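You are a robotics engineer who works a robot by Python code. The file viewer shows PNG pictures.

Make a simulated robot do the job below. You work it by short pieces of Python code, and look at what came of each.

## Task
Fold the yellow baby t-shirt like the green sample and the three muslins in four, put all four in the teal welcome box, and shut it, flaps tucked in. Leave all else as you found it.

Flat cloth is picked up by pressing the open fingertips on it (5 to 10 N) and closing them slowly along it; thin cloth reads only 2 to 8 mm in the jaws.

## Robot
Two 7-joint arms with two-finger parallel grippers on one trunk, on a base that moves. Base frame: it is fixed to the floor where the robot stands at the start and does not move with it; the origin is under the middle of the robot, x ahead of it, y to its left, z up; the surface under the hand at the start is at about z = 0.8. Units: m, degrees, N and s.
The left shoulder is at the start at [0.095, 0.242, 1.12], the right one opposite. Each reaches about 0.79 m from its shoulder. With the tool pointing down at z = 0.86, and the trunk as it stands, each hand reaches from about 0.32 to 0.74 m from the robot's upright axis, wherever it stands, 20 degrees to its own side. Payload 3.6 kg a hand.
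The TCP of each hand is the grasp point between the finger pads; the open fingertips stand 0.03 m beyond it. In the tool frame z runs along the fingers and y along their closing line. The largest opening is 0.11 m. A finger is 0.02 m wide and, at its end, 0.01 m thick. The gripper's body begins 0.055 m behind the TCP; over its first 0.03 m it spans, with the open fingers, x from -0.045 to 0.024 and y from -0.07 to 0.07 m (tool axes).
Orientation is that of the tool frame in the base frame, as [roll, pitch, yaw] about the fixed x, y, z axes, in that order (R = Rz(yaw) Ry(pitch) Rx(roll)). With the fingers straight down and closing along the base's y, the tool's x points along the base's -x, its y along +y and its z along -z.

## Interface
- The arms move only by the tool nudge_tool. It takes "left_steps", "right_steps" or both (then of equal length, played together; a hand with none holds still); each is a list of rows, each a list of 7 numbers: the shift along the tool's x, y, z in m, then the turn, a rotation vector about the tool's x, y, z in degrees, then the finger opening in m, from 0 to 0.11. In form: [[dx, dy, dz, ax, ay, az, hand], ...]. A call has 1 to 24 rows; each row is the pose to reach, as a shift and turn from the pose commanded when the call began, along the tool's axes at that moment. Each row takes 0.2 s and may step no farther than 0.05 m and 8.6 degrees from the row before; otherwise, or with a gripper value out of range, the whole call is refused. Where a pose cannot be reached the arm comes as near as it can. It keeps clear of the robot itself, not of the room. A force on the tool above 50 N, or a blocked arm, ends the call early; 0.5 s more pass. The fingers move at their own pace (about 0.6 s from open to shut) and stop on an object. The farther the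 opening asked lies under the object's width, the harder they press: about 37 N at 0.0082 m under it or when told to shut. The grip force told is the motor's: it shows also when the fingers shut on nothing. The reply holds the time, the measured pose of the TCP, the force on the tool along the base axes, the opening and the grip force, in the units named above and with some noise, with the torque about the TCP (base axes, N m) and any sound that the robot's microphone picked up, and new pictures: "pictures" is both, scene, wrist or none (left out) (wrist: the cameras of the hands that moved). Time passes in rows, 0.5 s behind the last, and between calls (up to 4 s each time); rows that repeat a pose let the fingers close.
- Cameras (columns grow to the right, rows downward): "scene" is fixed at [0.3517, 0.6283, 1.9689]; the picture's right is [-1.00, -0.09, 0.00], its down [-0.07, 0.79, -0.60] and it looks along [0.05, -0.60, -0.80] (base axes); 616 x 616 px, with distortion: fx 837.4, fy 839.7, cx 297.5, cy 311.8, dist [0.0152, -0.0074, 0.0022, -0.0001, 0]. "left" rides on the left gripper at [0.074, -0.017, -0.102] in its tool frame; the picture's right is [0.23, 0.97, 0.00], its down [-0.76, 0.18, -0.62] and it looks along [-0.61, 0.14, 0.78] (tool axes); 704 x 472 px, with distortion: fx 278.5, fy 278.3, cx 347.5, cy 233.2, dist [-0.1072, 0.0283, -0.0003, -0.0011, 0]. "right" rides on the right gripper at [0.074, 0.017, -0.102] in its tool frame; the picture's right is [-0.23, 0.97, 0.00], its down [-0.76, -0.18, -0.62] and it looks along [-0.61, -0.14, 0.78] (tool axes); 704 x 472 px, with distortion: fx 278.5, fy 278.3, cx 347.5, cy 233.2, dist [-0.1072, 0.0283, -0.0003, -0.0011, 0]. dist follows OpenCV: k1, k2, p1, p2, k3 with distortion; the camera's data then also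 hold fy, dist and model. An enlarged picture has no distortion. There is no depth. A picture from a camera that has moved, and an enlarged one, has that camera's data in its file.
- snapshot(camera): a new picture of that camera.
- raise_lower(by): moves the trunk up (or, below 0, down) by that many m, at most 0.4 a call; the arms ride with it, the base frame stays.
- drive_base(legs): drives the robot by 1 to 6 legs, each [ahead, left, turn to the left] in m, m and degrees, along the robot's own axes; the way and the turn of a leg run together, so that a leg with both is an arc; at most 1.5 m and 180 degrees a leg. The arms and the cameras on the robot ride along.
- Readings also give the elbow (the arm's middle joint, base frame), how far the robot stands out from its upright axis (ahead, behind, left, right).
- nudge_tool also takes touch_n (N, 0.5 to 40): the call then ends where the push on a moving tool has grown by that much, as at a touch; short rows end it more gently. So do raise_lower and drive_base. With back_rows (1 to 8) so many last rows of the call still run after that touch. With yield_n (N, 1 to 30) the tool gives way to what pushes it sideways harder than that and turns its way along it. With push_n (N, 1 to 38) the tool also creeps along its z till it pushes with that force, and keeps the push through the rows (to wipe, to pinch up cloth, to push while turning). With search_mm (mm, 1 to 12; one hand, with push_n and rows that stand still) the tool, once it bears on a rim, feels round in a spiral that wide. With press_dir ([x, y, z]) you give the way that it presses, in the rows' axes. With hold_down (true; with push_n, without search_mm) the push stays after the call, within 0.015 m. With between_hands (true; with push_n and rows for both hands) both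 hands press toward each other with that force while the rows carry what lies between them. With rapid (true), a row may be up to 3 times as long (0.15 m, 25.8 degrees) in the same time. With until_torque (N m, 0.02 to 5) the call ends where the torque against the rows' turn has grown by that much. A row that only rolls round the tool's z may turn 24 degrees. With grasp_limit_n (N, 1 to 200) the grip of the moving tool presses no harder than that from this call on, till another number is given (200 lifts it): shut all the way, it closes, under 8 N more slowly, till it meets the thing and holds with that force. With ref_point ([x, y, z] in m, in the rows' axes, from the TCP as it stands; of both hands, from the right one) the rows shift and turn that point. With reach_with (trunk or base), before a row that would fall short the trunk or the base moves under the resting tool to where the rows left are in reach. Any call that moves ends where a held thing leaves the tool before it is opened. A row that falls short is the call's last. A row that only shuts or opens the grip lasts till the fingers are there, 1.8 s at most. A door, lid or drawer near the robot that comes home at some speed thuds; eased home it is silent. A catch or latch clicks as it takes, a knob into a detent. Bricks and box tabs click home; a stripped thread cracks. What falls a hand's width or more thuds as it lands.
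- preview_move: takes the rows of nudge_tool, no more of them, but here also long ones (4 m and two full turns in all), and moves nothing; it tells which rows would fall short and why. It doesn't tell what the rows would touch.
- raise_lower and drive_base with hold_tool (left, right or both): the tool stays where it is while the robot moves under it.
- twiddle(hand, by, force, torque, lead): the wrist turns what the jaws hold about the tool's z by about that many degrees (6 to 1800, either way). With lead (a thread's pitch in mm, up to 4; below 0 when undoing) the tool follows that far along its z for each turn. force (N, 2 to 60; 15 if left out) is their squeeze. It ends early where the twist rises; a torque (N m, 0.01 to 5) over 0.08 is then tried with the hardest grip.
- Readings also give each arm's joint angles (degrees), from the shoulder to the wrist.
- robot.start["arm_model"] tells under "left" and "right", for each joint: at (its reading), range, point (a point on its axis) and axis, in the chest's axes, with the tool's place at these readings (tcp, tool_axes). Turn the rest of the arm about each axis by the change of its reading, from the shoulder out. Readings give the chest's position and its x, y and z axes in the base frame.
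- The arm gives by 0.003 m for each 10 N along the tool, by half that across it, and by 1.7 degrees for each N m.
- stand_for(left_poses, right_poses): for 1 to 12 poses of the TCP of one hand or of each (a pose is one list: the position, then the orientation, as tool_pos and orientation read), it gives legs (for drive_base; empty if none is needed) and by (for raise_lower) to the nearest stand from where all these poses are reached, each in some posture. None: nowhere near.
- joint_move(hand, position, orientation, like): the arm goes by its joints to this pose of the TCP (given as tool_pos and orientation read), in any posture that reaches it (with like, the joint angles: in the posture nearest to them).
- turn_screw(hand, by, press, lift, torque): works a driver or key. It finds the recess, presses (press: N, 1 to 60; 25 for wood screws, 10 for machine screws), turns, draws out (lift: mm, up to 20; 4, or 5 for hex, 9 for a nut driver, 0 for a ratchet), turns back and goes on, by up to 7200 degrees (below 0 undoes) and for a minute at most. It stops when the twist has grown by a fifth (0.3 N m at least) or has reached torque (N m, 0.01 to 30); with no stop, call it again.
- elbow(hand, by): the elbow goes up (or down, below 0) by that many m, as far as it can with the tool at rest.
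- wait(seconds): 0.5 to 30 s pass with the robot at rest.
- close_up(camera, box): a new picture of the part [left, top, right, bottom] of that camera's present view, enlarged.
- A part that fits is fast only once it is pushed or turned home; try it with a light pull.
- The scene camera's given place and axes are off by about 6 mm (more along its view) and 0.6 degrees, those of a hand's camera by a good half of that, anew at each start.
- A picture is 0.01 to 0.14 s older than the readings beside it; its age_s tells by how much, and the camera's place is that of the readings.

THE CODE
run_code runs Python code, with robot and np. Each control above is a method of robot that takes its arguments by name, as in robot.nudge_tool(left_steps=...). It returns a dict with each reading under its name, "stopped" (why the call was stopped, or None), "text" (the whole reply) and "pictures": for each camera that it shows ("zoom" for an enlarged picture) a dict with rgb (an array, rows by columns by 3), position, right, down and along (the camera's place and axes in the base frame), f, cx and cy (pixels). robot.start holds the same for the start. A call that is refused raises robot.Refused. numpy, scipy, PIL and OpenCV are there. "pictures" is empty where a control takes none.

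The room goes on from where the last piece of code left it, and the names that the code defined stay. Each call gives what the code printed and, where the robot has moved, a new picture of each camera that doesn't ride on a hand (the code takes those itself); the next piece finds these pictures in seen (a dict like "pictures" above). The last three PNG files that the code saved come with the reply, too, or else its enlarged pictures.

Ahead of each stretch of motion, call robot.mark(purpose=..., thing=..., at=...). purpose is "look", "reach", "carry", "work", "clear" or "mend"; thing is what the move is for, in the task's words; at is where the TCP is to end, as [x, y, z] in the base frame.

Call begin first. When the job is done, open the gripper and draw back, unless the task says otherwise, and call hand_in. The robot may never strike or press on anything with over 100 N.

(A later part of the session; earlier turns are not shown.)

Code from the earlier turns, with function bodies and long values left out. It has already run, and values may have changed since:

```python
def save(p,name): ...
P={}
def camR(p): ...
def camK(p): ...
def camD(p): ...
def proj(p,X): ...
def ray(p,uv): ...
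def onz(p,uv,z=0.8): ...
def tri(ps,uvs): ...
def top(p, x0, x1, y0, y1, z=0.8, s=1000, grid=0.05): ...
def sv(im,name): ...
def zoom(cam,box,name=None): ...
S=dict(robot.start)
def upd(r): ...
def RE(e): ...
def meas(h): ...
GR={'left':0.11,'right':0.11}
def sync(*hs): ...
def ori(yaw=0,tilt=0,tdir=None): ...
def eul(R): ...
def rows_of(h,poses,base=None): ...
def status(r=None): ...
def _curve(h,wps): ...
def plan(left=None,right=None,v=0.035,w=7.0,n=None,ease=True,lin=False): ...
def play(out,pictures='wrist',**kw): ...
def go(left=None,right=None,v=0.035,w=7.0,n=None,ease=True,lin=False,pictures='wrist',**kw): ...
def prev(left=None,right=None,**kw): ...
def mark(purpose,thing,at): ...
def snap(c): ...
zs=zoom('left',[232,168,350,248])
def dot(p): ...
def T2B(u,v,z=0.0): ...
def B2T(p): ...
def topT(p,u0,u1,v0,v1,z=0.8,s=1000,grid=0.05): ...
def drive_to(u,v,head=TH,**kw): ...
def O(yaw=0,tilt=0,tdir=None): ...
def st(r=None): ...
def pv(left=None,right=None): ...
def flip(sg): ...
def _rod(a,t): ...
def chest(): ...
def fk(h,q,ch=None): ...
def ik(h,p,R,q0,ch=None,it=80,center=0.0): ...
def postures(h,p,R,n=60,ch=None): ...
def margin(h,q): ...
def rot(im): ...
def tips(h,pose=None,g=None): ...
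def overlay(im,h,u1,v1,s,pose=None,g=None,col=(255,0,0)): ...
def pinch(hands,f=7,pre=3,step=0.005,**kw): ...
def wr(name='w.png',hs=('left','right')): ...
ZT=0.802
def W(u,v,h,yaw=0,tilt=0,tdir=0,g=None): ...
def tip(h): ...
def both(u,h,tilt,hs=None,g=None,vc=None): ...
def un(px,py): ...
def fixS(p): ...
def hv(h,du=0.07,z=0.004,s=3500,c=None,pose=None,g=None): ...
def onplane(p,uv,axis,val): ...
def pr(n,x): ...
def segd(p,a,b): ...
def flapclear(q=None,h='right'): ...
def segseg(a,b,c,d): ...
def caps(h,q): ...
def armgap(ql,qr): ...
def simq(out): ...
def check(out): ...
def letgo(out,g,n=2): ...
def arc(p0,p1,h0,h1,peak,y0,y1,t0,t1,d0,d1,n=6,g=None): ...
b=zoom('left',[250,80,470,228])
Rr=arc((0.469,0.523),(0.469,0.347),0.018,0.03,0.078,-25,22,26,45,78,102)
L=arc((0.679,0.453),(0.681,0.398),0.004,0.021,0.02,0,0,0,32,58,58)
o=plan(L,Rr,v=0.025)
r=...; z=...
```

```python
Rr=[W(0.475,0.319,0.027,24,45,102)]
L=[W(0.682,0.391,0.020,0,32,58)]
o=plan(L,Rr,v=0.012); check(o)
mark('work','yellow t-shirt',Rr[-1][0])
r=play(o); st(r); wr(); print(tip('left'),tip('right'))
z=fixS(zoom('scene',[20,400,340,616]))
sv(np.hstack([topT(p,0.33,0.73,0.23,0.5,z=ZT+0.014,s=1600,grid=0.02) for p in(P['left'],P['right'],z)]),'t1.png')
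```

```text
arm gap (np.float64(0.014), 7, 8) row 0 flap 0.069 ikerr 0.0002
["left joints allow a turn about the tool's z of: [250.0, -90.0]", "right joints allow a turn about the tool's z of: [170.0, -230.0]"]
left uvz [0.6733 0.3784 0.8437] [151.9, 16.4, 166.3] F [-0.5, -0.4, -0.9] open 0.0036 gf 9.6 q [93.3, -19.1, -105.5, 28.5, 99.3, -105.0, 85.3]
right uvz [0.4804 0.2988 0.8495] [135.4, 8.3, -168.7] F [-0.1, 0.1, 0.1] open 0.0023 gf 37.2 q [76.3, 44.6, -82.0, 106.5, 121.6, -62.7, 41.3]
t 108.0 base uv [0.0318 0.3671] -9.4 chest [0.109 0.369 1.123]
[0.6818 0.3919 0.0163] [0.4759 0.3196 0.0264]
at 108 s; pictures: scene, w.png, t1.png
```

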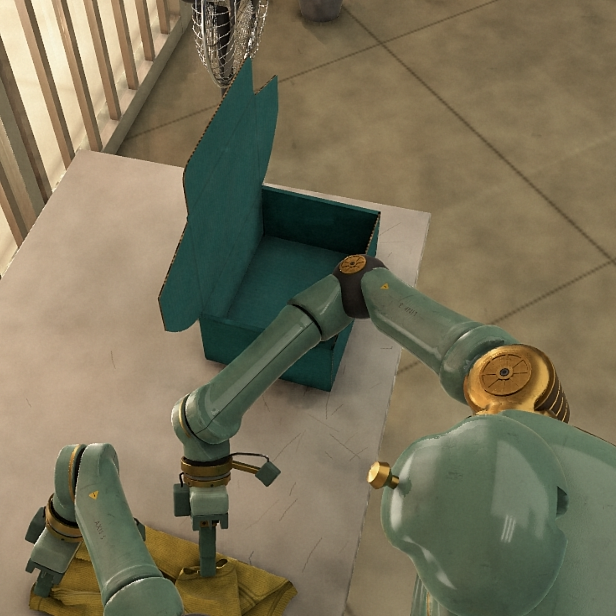

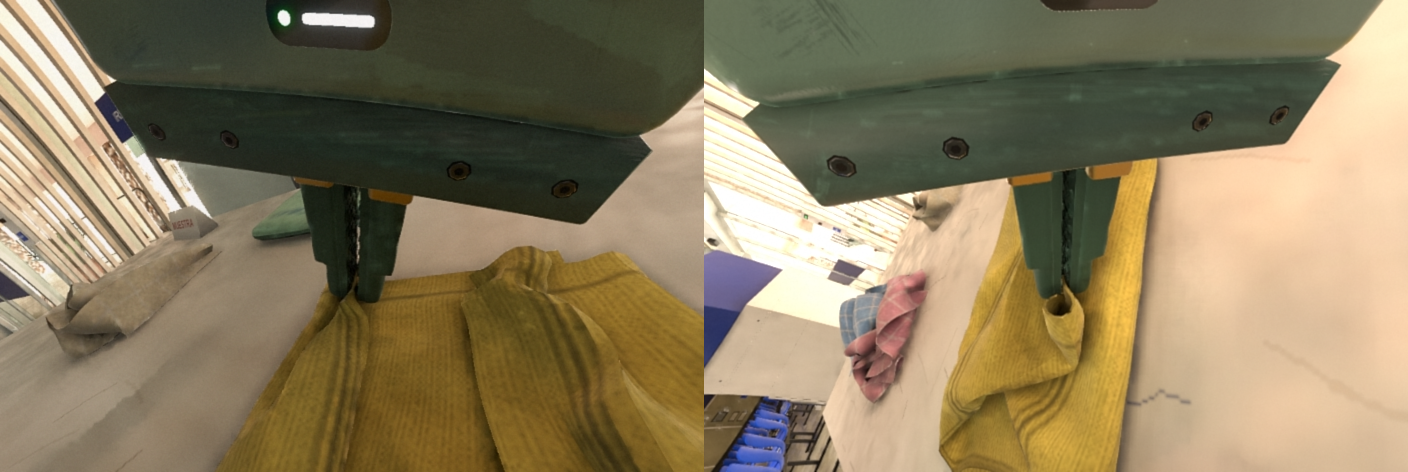

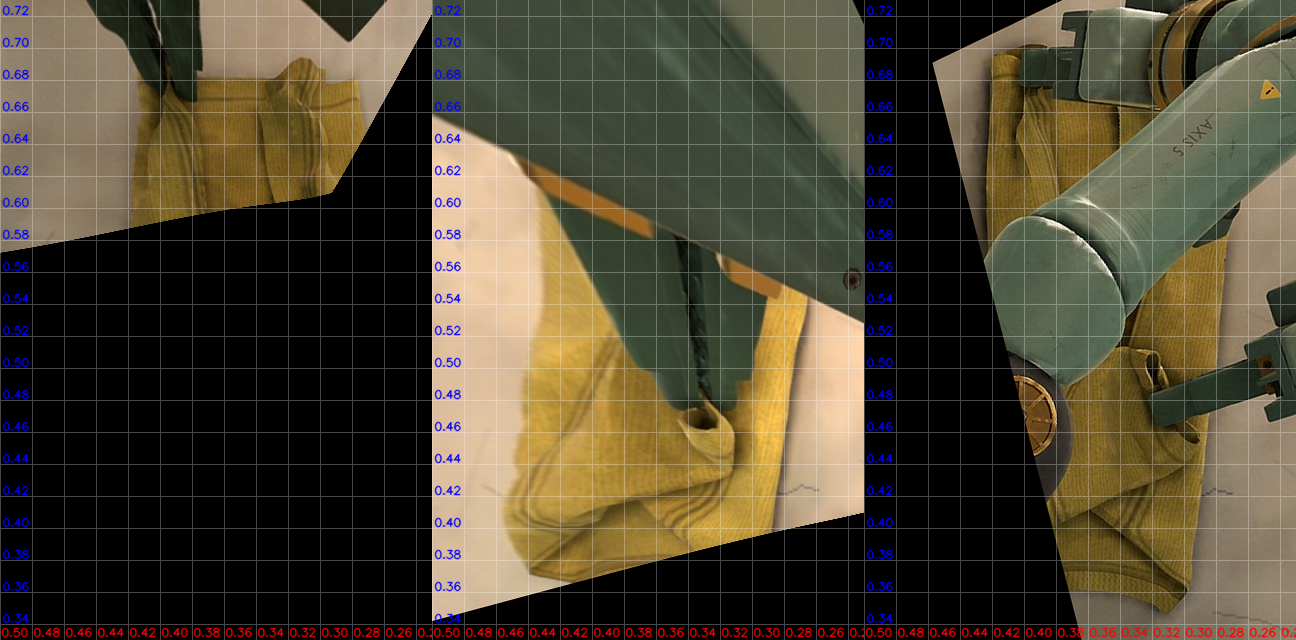

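```python
sync()
GR['left']=0.018; GR['right']=0.018
L=[W(0.682,0.375,0.017,0,30,58,0.018),W(0.678,0.375,0.055,-20,15,40,0.025),W(0.674,0.41,0.075,-60,10,-90,0.03),W(0.670,0.402,0.05,-90,15,-90,0.03)]
Rr=[W(0.476,0.296,0.026,26,44,102,0.018),W(0.49,0.262,0.06,40,35,100,0.025),W(0.59,0.265,0.075,70,20,92,0.03),W(0.670,0.287,0.05,90,15,90,0.03)]
o=letgo(plan(L,Rr,v=0.035,w=8),0.018); check(o)
nx=[W(0.67,0.402,0.008,-90,15,-90),W(0.52,0.404,0.14,-90,20,-45),W(0.40,0.408,0.035,-90,32,-27)],[W(0.67,0.287,0.008,90,15,90),W(0.52,0.292,0.14,90,20,45),W(0.40,0.303,0.035,90,32,27)]
r=prev(L+nx[0],Rr+nx[1],v=0.035,w=8); check(plan(L+nx[0],Rr+nx[1]))
```

```text
arm gap (np.float64(0.029), 7, 8) row 0 flap 0.014 ikerr 0.0487
27 rows: left hand would fall short: row 1 (row 1: joint 2 at its end (1 is at the shoulder); short by 0.004 m and 0.0 degrees; another posture of the arm reaches the last pose; with reach_with the robot looks for a place from which the rows are in reach)
right hand would fall short: row 23, 24 (row 23: joint 4 at its end (1 is at the shoulder); short by 0.022 m and 2.0 degrees; the last pose is in reach with the trunk moved by 0.05 m; with reach_with the robot looks for a place from which the rows are in reach)
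arm gap (np.float64(0.02), 8, 8) row 25 flap 0.014 ikerr 0.0502
at 108 s; pictures: scene
```

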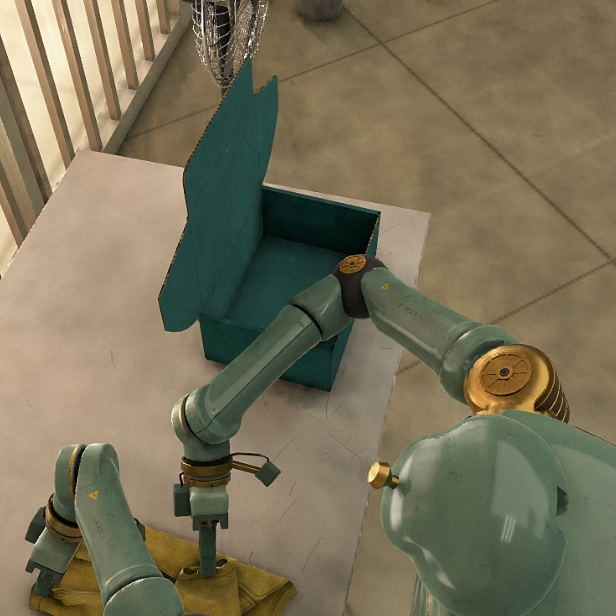

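```python
L[0]=W(0.682,0.378,0.016,0,25,55,0.018)
nx=[W(0.67,0.402,0.008,-90,15,-90),W(0.52,0.404,0.14,-90,18,-55),W(0.40,0.408,0.035,-90,24,-38)],[W(0.67,0.287,0.008,90,15,90),W(0.52,0.292,0.14,90,18,55),W(0.40,0.303,0.035,90,24,38)]
r=prev(L+nx[0],Rr+nx[1],v=0.035,w=8)
o=letgo(plan(L,Rr,v=0.035,w=8),0.018); check(o)
if 'left hand' not in r['text']:
    mark('reach','yellow t-shirt',nx[0][0][0])
    r=play(o); st(r); wr(); print(tip('left'),tip('right'))
    z=fixS(zoom('scene',[20,400,340,616]))
    sv(np.hstack([hv('left',du=0.08,s=3000,z=0.008),hv('right',du=0.08,s=3000,z=0.008),topT(z,0.33,0.73,0.2,0.5,z=ZT+0.012,s=1200)]),'t1.png')
```

```text
26 rows: every row is in reach
arm gap (np.float64(0.029), 7, 8) row 0 flap 0.014 ikerr 0.0001
["left joints allow a turn about the tool's z of: [150.0, -200.0]", "right joints allow a turn about the tool's z of: [220.0, -150.0]"]
left uvz [0.6702 0.4098 0.8808] [-179.9, 15.2, 80.9] F [-0.2, 0.1, -0.5] open 0.0296 gf 0.1 q [89.2, 8.3, -73.6, 51.8, 113.4, -100.1, -18.3]
right uvz [0.67   0.2786 0.8811] [180.0, 14.8, -99.3] F [-0.3, -0.1, 0.0] open 0.0304 gf 0.1 q [90.3, 16.2, -77.0, 57.6, 117.1, -99.1, -20.3]
t 112.3 base uv [0.0318 0.3671] -9.4 chest [0.109 0.369 1.124]
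[0.6702 0.4019 0.0498] [0.67   0.2863 0.0501]
at 112 s; pictures: scene, w.png, t1.png
```

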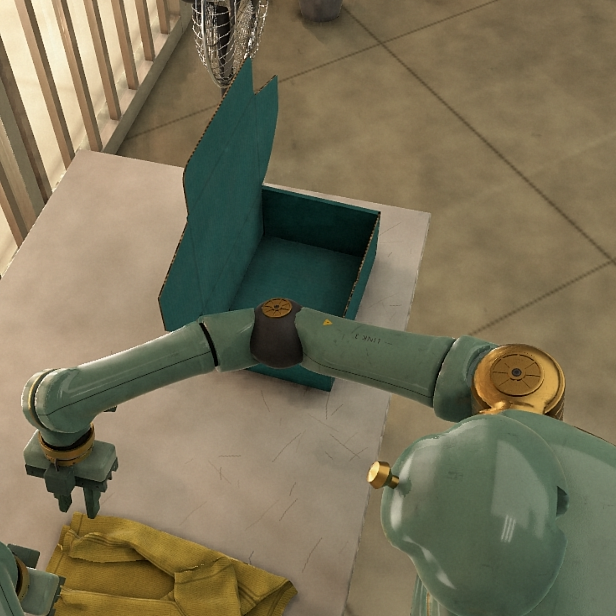

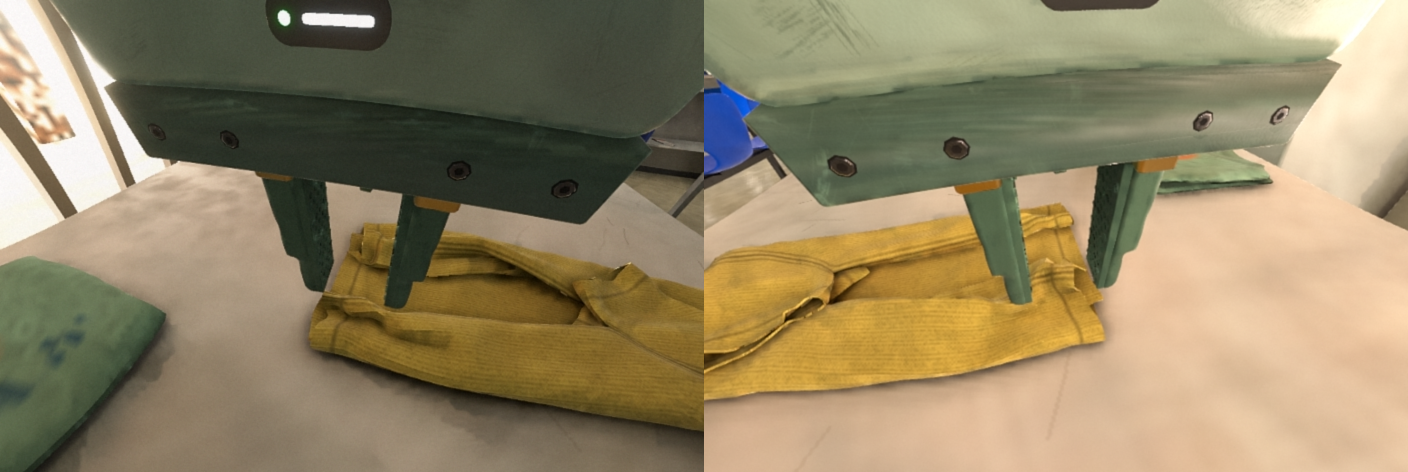

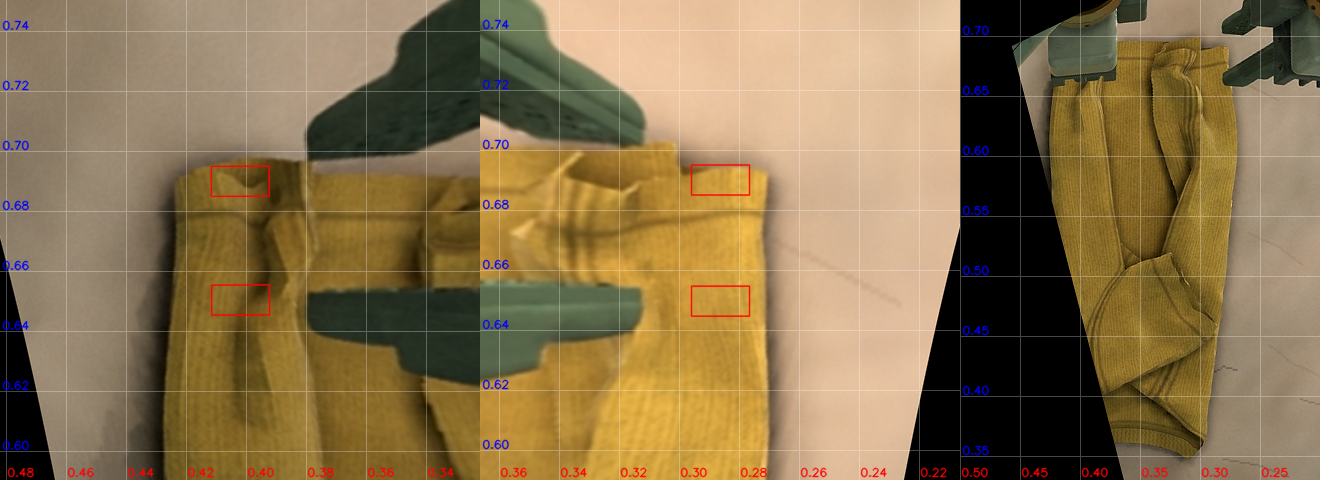

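```python
L=[W(0.670,0.404,0.012,-90,15,-90,0.03)]; Rr=[W(0.670,0.289,0.013,90,15,90,0.03)]
r=go(L,Rr,v=0.02,pictures='none')
r=pinch(['left','right'],f=8,pre=4); st(r); wr(); print(tip('left'),tip('right'))
z=fixS(zoom('scene',[20,400,340,616]))
sv(topT(z,0.33,0.73,0.2,0.5,z=ZT+0.01,s=1600,grid=0.02),'t1.png')
```

```text
["left joints allow a turn about the tool's z of: [150.0, -200.0]", "right joints allow a turn about the tool's z of: [220.0, -150.0]"]
left uvz [0.6692 0.4073 0.8342] [179.9, 14.8, 80.5] F [-0.4, 1.4, 7.8] open 0.006 gf 4.1 q [85.0, 6.2, -73.8, 47.5, 108.2, -95.0, -23.7]
right uvz [0.67   0.2846 0.8369] [-179.6, 15.1, -99.0] F [-0.9, -0.1, 8.3] open 0.0023 gf 36.9 q [86.6, 14.3, -78.4, 53.9, 112.9, -92.8, -25.6]
t 121.9 base uv [0.0318 0.3671] -9.4 chest [0.107 0.369 1.124]
[0.6692 0.3996 0.0032] [0.6702 0.2924 0.0059]
at 122 s; pictures: scene, w.png, t1.png
```

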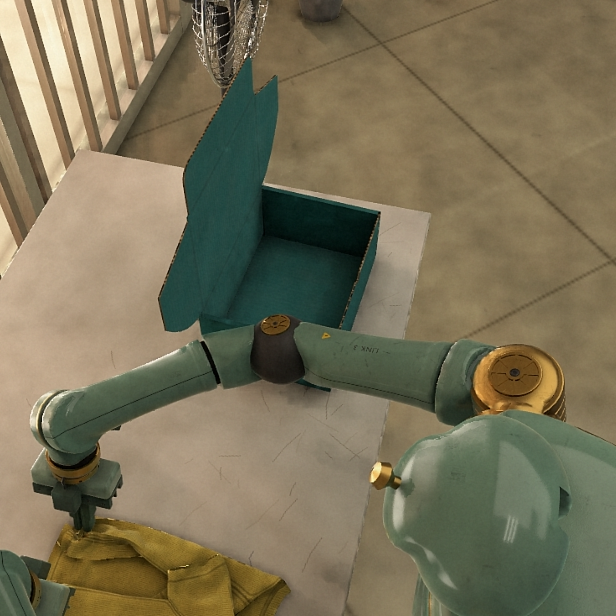

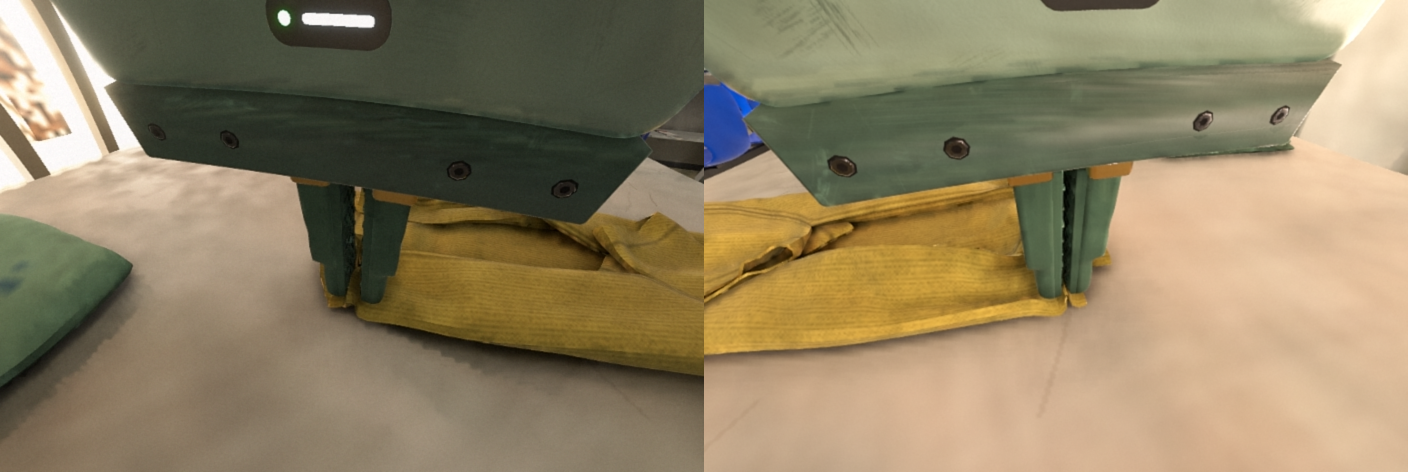

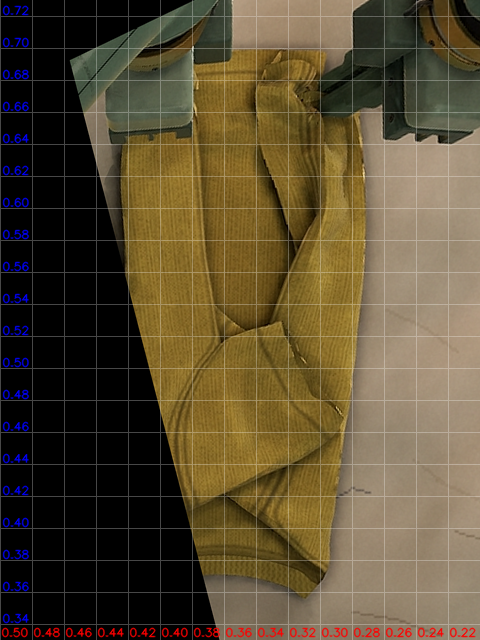

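```python
L=arc((0.669,0.400),(0.397,0.416),0.006,0.036,0.112,-90,-90,15,23,-90,-40,n=8)
Rr=arc((0.670,0.292),(0.394,0.304),0.008,0.036,0.112,90,90,15,23,90,40,n=8)
o=plan(L,Rr,v=0.025); check(o); r=prev(L,Rr,v=0.025)
if 'every row' in r['text']:
    mark('work','yellow t-shirt',(L[-1][0]+Rr[-1][0])/2)
    r=play(o); st(r); wr(); print(tip('left'),tip('right'))
    z=fixS(zoom('scene',[20,400,340,616]))
    sv(np.hstack([topT(p,0.32,0.62,0.23,0.5,z=ZT+0.014,s=1600,grid=0.02) for p in(P['left'],P['right'],z)]),'t1.png')
```

```text
arm gap (np.float64(0.026), 8, 8) row 0 flap 0.024 ikerr 0.0
18 rows: every row is in reach
["left joints allow a turn about the tool's z of: [260.0, -120.0]", "right joints allow a turn about the tool's z of: [120.0, -260.0]"]
left uvz [0.3881 0.423  0.8613] [162.3, 14.8, 78.9] F [0.0, -0.7, -0.6] open 0.0031 gf 37.3 q [82.7, 32.6, -92.5, 140.1, 80.5, -102.6, 49.7]
right uvz [0.3844 0.2968 0.8625] [-162.3, 14.2, -97.0] F [-0.3, 0.2, 0.0] open 0.0023 gf 37.5 q [86.3, 36.2, -96.0, 142.6, 79.5, -98.9, 48.4]
t 126.0 base uv [0.0318 0.3671] -9.4 chest [0.109 0.369 1.124]
[0.397  0.4154 0.0317] [0.3932 0.3042 0.0328]
at 126 s; pictures: scene, w.png, t1.png
```

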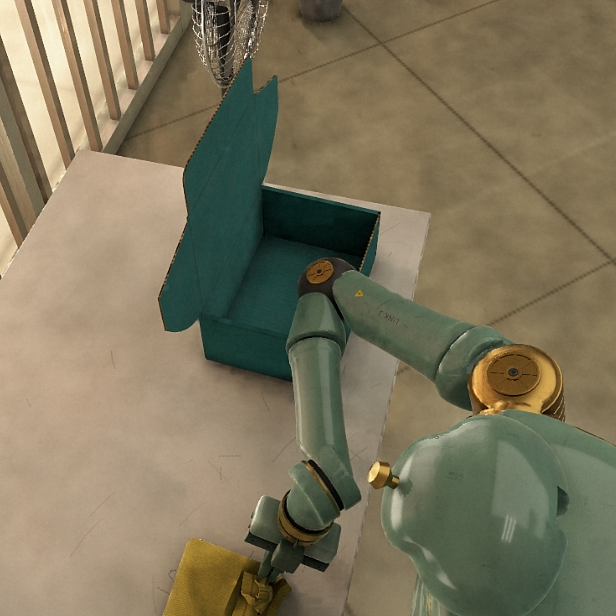

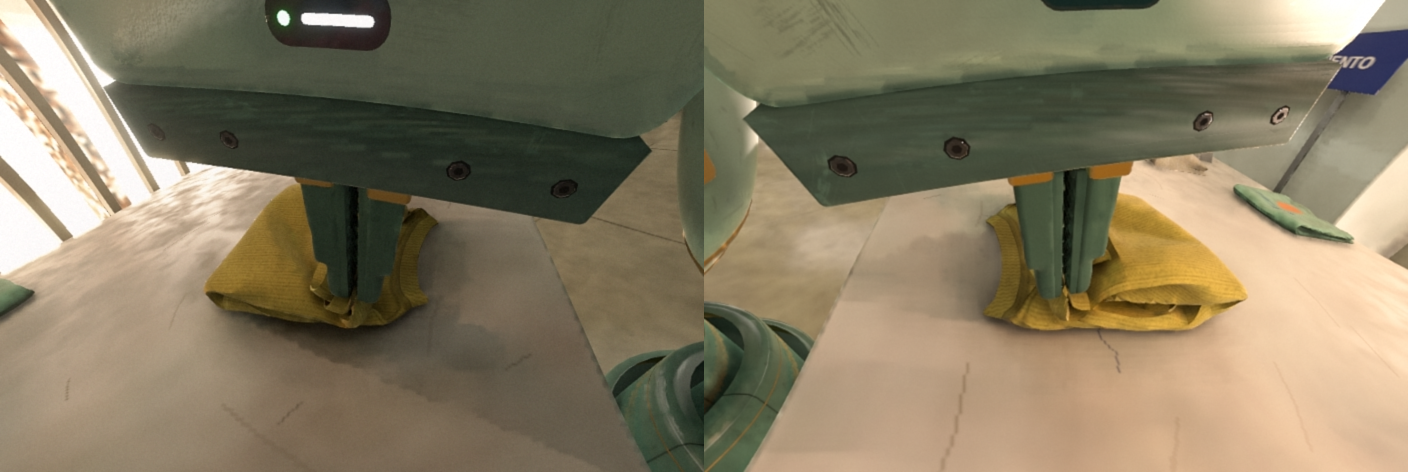

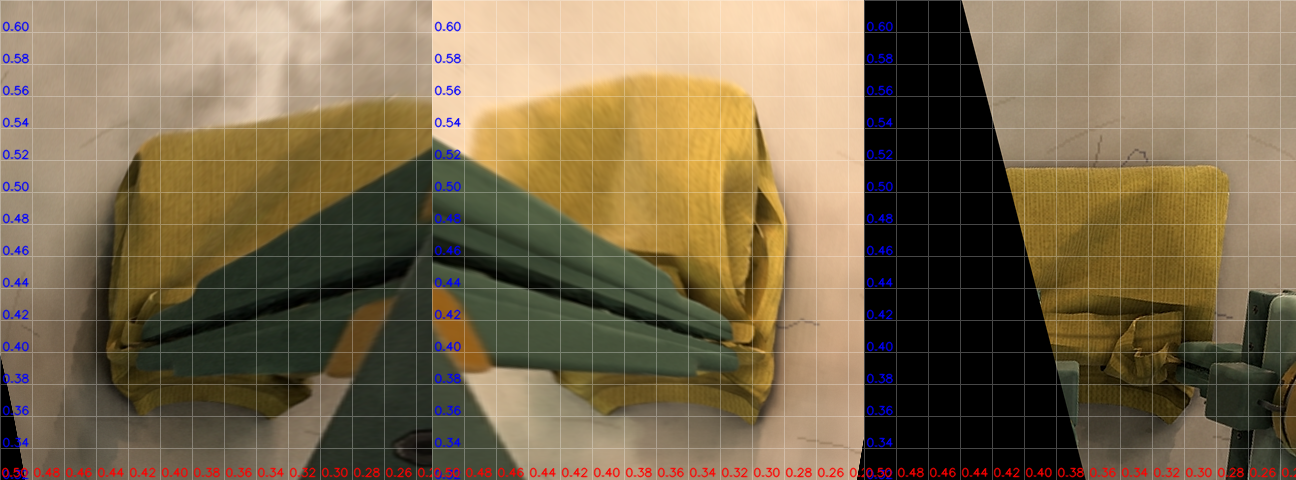

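```python
sync()
L=[W(0.435,0.414,0.085,-90,21,-48),W(0.485,0.412,0.115,-90,21,-48),W(0.445,0.414,0.085,-90,25,-36),W(0.420,0.416,0.04,-90,28,-31)]
Rr=[W(0.432,0.301,0.085,90,21,48),W(0.483,0.299,0.115,90,21,48),W(0.442,0.301,0.085,90,25,36),W(0.417,0.303,0.04,90,28,31)]
o=plan(L,Rr,v=0.028); check(o); r=prev(L,Rr,v=0.028)
if 'every row' in r['text']:
    mark('mend','yellow t-shirt',(L[-1][0]+Rr[-1][0])/2)
    r=play(o); st(r); wr(); print(tip('left'),tip('right'))
    z=fixS(zoom('scene',[120,480,320,616],'z1.png'))
    sv(np.hstack([topT(p,0.32,0.62,0.23,0.5,z=ZT+0.014,s=1600,grid=0.02) for p in(P['left'],P['right'],z)]),'t1.png')
```

```text
arm gap (np.float64(0.025), 8, 8) row 9 flap 0.117 ikerr 0.0
10 rows: every row is in reach
["left joints allow a turn about the tool's z of: [270.0, -130.0]", "right joints allow a turn about the tool's z of: [130.0, -260.0]"]
left uvz [0.409  0.4231 0.8687] [155.4, 13.9, 77.6] F [-0.1, -0.7, -0.8] open 0.0029 gf 37.0 q [83.4, 32.2, -93.3, 139.7, 75.5, -105.0, 50.3]
right uvz [0.4058 0.2961 0.8686] [-155.7, 14.2, -96.2] F [-0.4, 0.0, 0.0] open 0.0021 gf 36.6 q [86.8, 36.3, -96.9, 142.2, 73.6, -100.1, 49.1]
t 128.6 base uv [0.0318 0.3671] -9.4 chest [0.108 0.369 1.124]
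[0.4211 0.4158 0.0402] [0.4178 0.3034 0.0401]
at 129 s; pictures: scene, w.png, z1.png, t1.png
```

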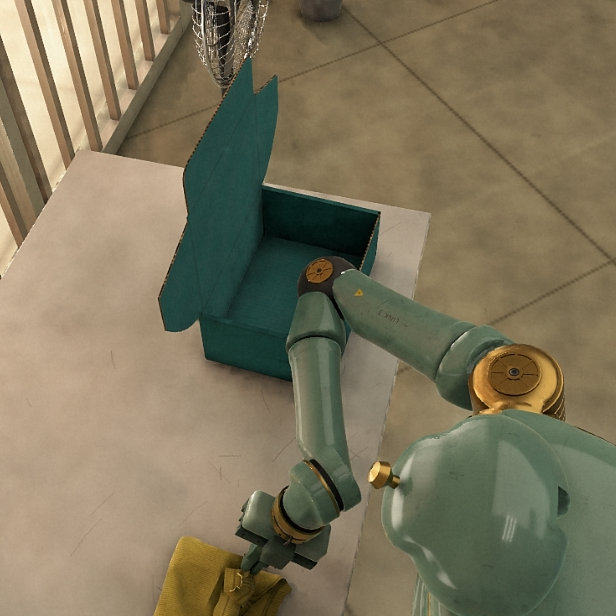

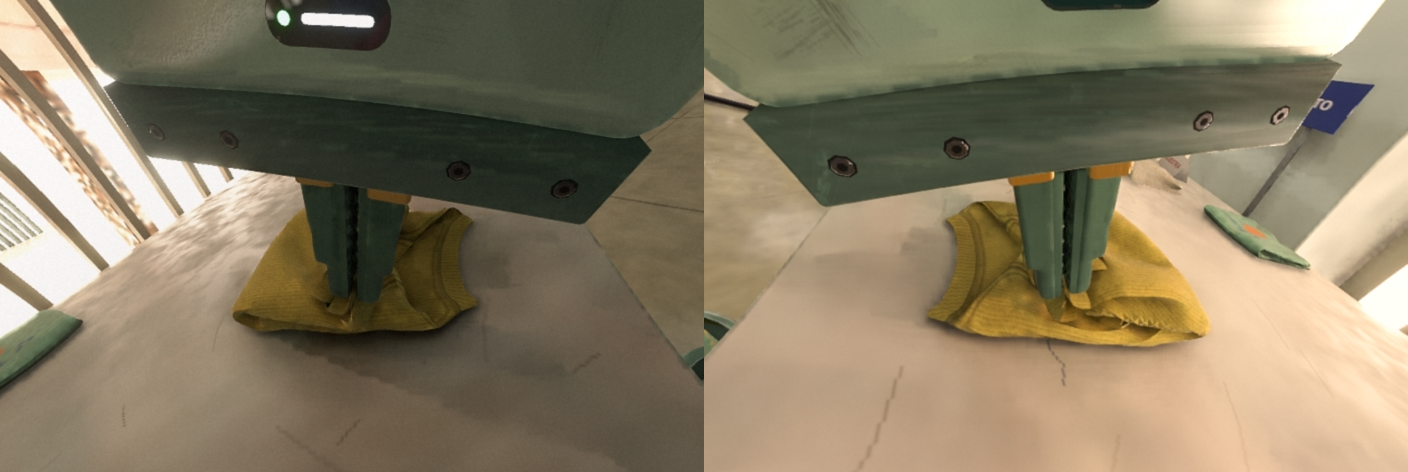

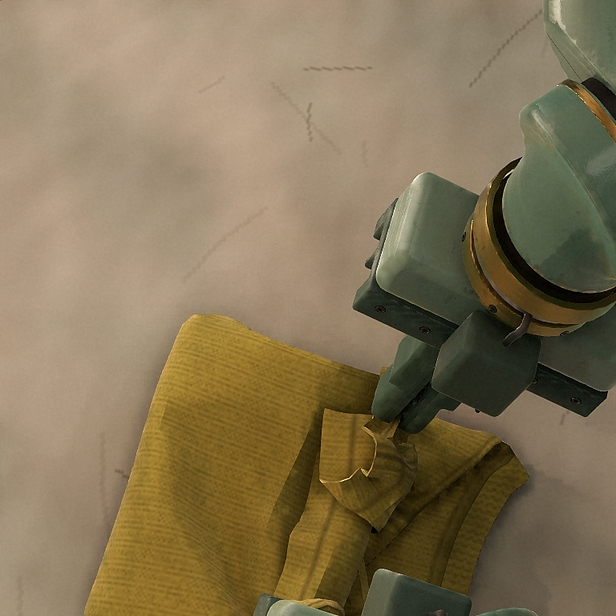

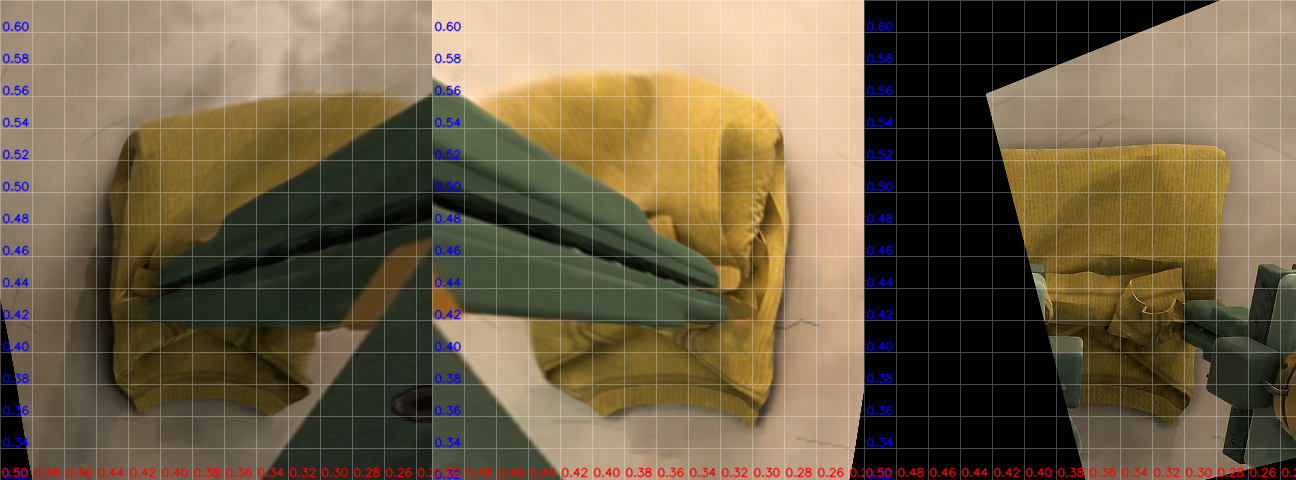

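```python
GR['left']=GR['right']=0.022
def bb(u,h,t,d,g=None,hs=0.05,vc=0.358): return W(u,vc+hs,h,-90,t,-d,g),W(u,vc-hs,h,90,t,d,g)
wp=[bb(0.445,0.047,23,52,0.02,0.052),bb(0.458,0.032,20,70,0.014,0.047),bb(0.42,0.027,19,78,None,0.047),bb(0.372,0.022,19,90,None,0.047),bb(0.368,0.07,19,90,None,0.06)]
L=[w[0] for w in wp]; Rr=[w[1] for w in wp]
o=letgo(plan(L,Rr,v=0.02),0.022); check(o); r=prev(L,Rr,v=0.02)
if 'every row' in r['text']:
    mark('work','yellow t-shirt',(L[-2][0]+Rr[-2][0])/2)
    r=play(o); st(r); wr(); print(tip('left'),tip('right'))
    z=fixS(zoom('scene',[120,480,320,616],'z1.png'))
    sv(np.hstack([topT(p,0.30,0.60,0.23,0.5,z=ZT+0.02,s=1600,grid=0.02) for p in(P['left'],P['right'],z)]),'t1.png')
```

```text
arm gap (np.float64(0.025), 8, 8) row 0 flap 0.12 ikerr 0.0001
11 rows: every row is in reach
["left joints allow a turn about the tool's z of: [240.0, -140.0]", "right joints allow a turn about the tool's z of: [140.0, -210.0]"]
left uvz [0.3686 0.4279 0.9005] [-180.0, 19.0, 80.5] F [0.0, 0.0, -0.6] open 0.013 gf 0.0 q [88.9, 37.7, -86.3, 137.6, 103.6, -90.6, 36.0]
right uvz [0.3682 0.2885 0.9003] [-180.0, 19.2, -99.6] F [-0.5, 0.1, -0.2] open 0.0133 gf 0.0 q [92.8, 42.8, -90.2, 139.7, 102.9, -85.4, 32.3]
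t 137.1 base uv [0.0318 0.3671] -9.4 chest [0.108 0.369 1.124]
[0.3686 0.4181 0.0701] [0.3683 0.2984 0.07  ]
at 137 s; pictures: scene, w.png, z1.png, t1.png
```

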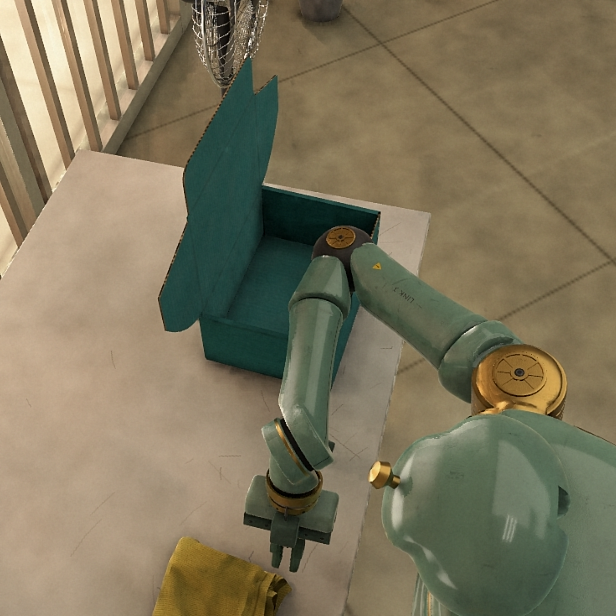

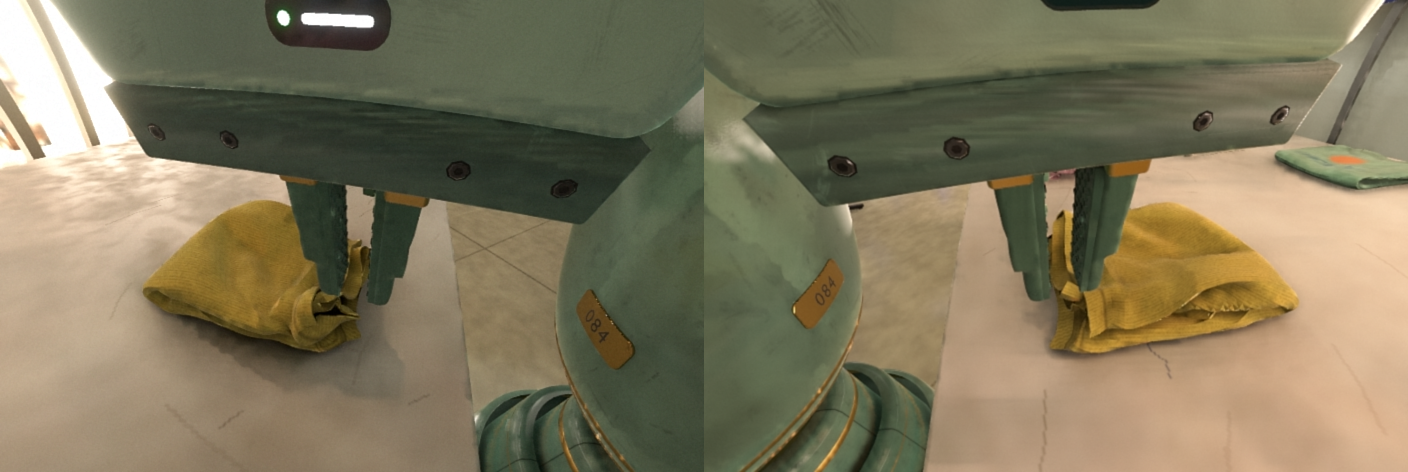

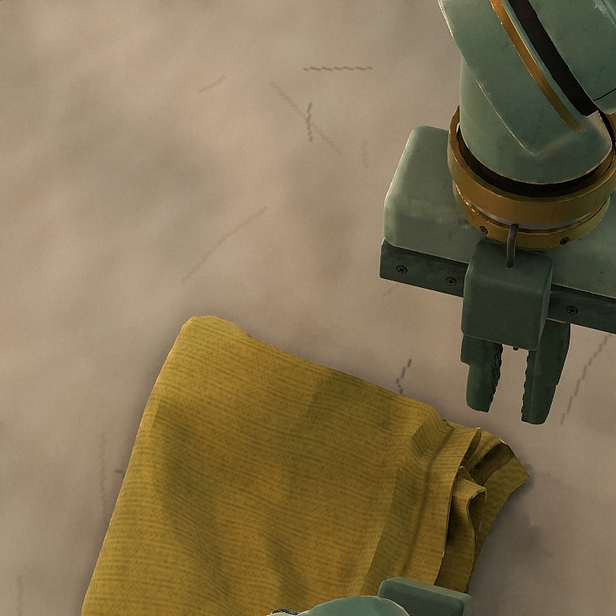

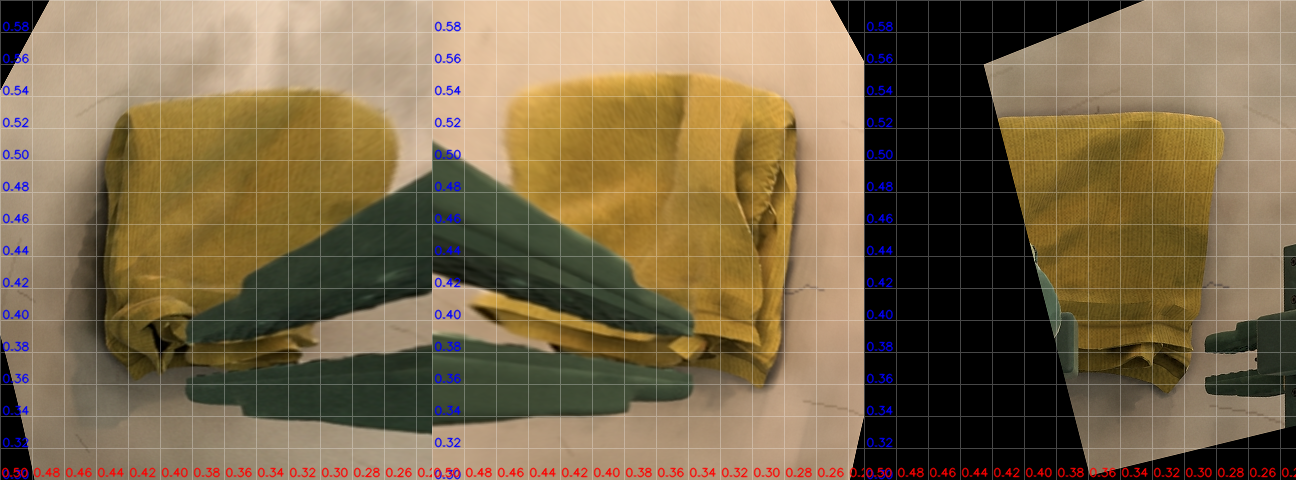

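```python
a=zoom('left',[300,100,580,288]); b=zoom('right',[90,100,380,294]); sv(np.hstack([rot(a['rgb']),rot(b['rgb'])]),'z2.png')
c=zoom('right',[0,270,140,364]); sv(rot(c['rgb']),'z3.png')
sv(np.hstack([topT(zs,0.74,1.0,0.38,0.62,z=ZT+zz,s=2000,grid=0.02) for zz in(0.012,0.02)]),'t1.png')
```

```text
at 137 s; pictures: z2.png, z3.png, t1.png
```

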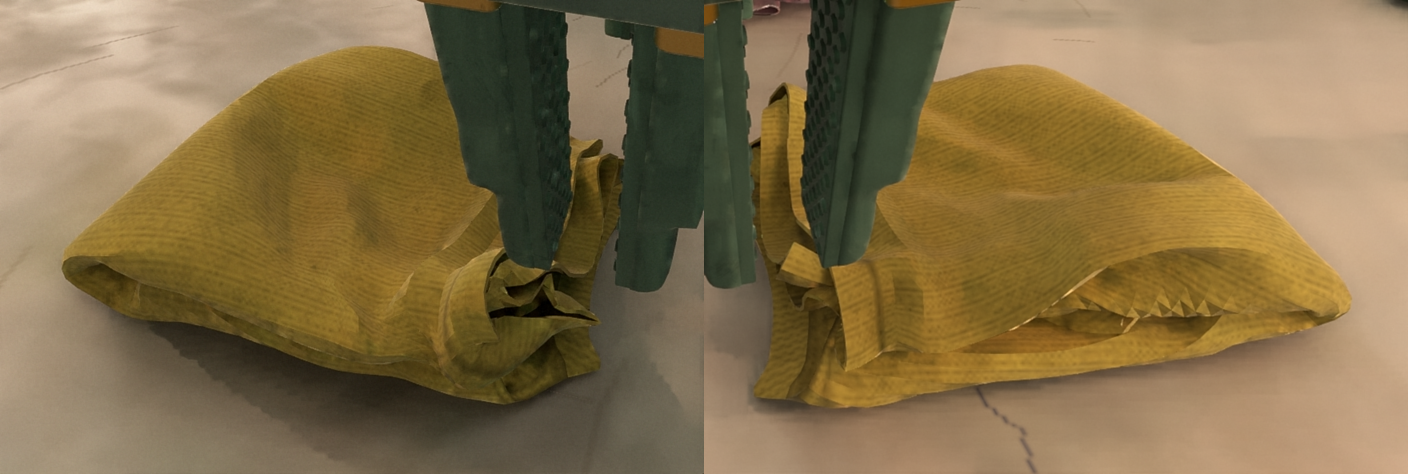

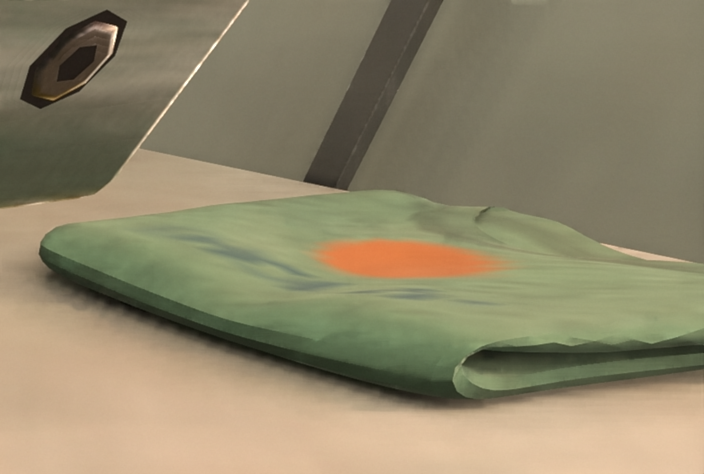

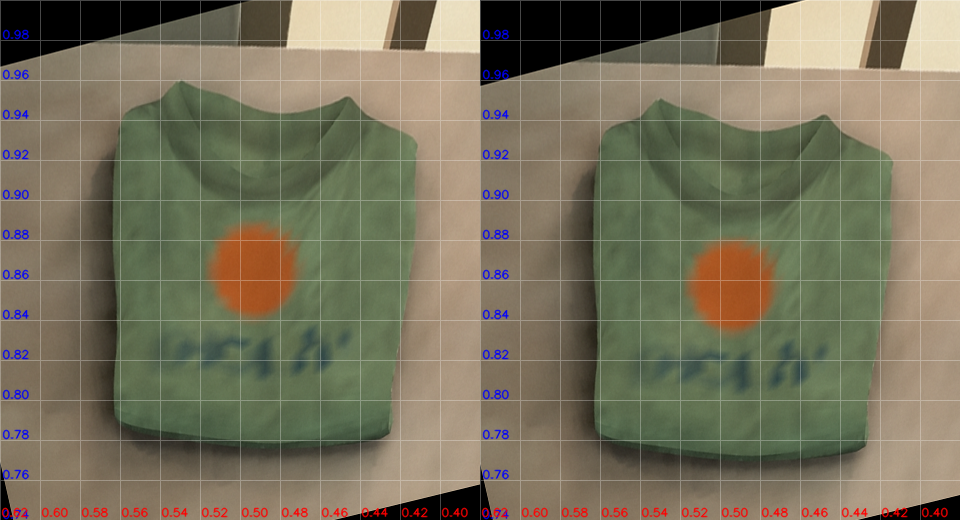

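```python
L=[W(0.415,0.416,0.055,-90,17,-85,0.012),W(0.424,0.412,0.029,-90,16,-80),W(0.395,0.413,0.021,-90,17,-85),W(0.368,0.415,0.017,-90,17,-90),W(0.385,0.45,0.07,-80,12,-90,0.02),W(0.46,0.60,0.17,-45,0,0,0.03)]
Rr=[W(0.40,0.285,0.075,90,17,90,0.02),W(0.42,0.28,0.078,90,16,90,0.025),W(0.45,0.28,0.08,90,14,90,0.03),W(0.48,0.285,0.08,90,11,90,0.035),W(0.51,0.315,0.075,90,5,90,0.035),W(0.522,0.352,0.06,90,0,0,0.035)]
o=plan(L,Rr,v=0.024); check(o); r=prev(L,Rr,v=0.024)
if 'every row' in r['text']:
    mark('reach','yellow t-shirt',W(0.522,0.352,0.005)[0])
    r=play(o); st(r); wr(); print(tip('left'),tip('right'))
    z=fixS(zoom('scene',[120,480,320,616],'z1.png'))
    sv(np.hstack([hv('right',du=0.08,s=3000,z=0.02),topT(z,0.30,0.60,0.23,0.5,z=ZT+0.02,s=1600,grid=0.02)]),'t1.png')
```

```text
arm gap (np.float64(0.058), 8, 8) row 0 flap 0.074 ikerr 0.0002
18 rows: every row is in reach
["left joints allow a turn about the tool's z of: [270.0, -140.0]", "right joints allow a turn about the tool's z of: [190.0, -220.0]"]
left uvz [0.4609 0.6006 1.0029] [-179.9, -0.1, 125.7] F [-0.1, 0.0, 0.1] open 0.0296 gf 0.0 q [118.2, 55.8, -94.2, 122.3, 139.9, -113.7, 58.8]
right uvz [0.5233 0.3519 0.8923] [-179.8, 0.5, -99.5] F [-0.2, -0.1, 0.1] open 0.0338 gf 0.1 q [101.5, 14.9, -95.8, 93.3, 119.9, -100.6, 19.9]
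t 141.2 base uv [0.0318 0.3671] -9.4 chest [0.109 0.369 1.124]
[0.4608 0.6006 0.1709] [0.5234 0.3522 0.0603]
at 141 s; pictures: scene, w.png, z1.png, t1.png
```

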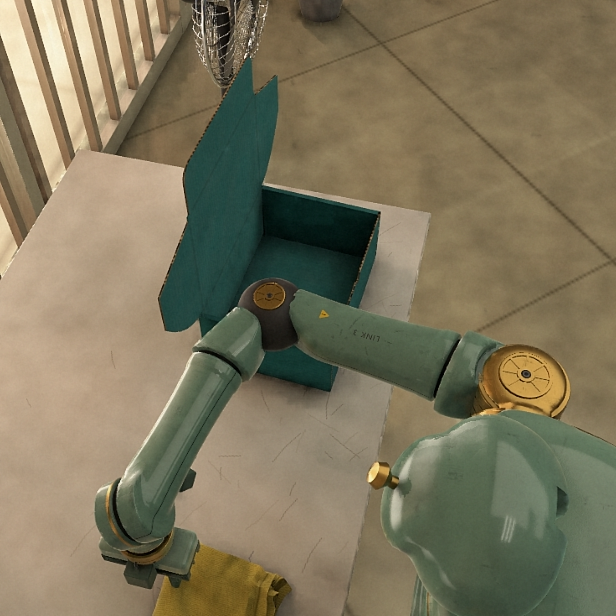

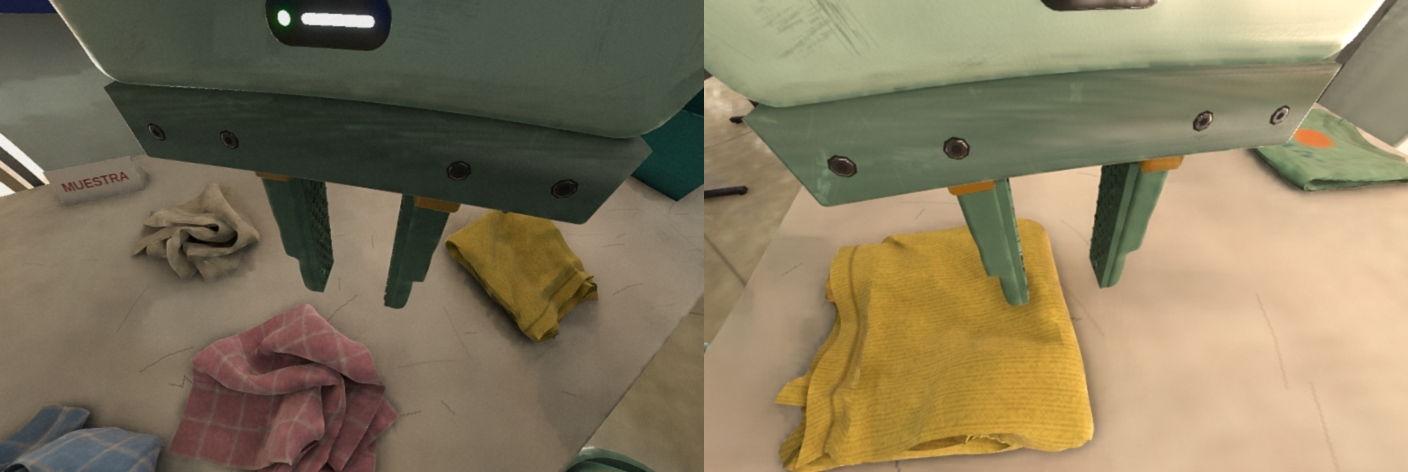

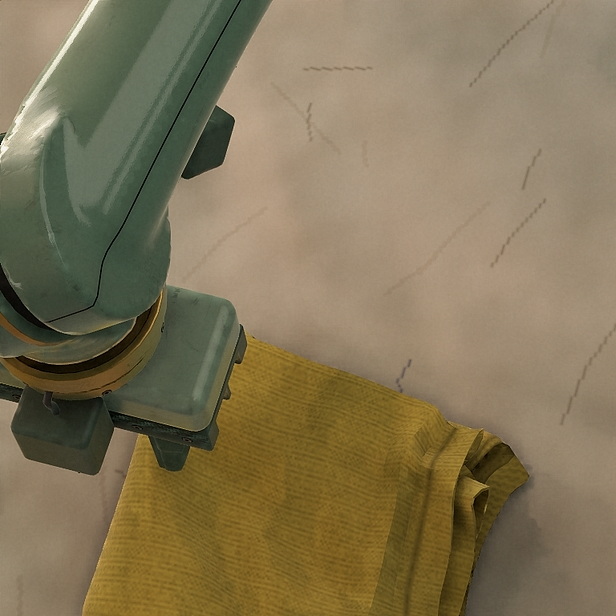

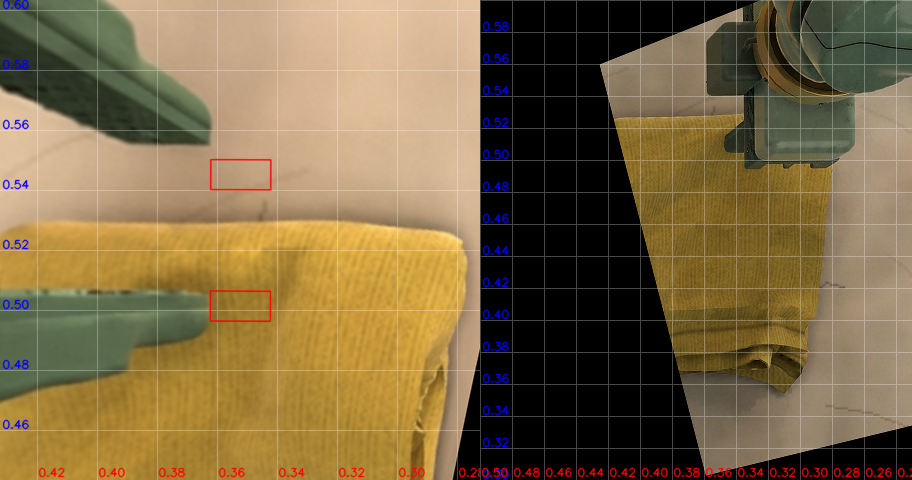

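```python
LM=P['left']
r=go(right=[W(0.519,0.352,0.012,90,0,0,0.038)],v=0.016,pictures='none'); print(S['right_wrist_force'])
r=pinch(['right'],f=8,pre=4); st(r); print(tip('right'))
snap('left'); a=zoom('left',[80,100,300,280]); sv(np.hstack([rot(a['rgb']),rot(P['right']['rgb'])[:a['rgb'].shape[0]]]) if a['rgb'].shape[0]==472 else rot(P['right']['rgb']),'w.png')
```

```text
[0.0, 0.0, 1.2]
["right joints allow a turn about the tool's z of: [190.0, -200.0]"]
left uvz [0.4605 0.6003 1.0028] [179.9, -0.1, 125.6] F [0.0, 0.1, -0.3] open 0.0296 gf 0.1 q [118.1, 55.7, -94.2, 122.3, 139.8, -113.7, 58.9]
right uvz [0.5203 0.3522 0.841 ] [-180.0, 0.2, -99.6] F [0.5, -0.4, 8.0] open 0.0042 gf 37.6 q [95.5, 14.1, -97.6, 91.6, 112.7, -96.9, 18.2]
t 146.5 base uv [0.0318 0.3671] -9.4 chest [0.108 0.369 1.124]
[0.5203 0.3523 0.009 ]
at 147 s; pictures: scene, w.png
```

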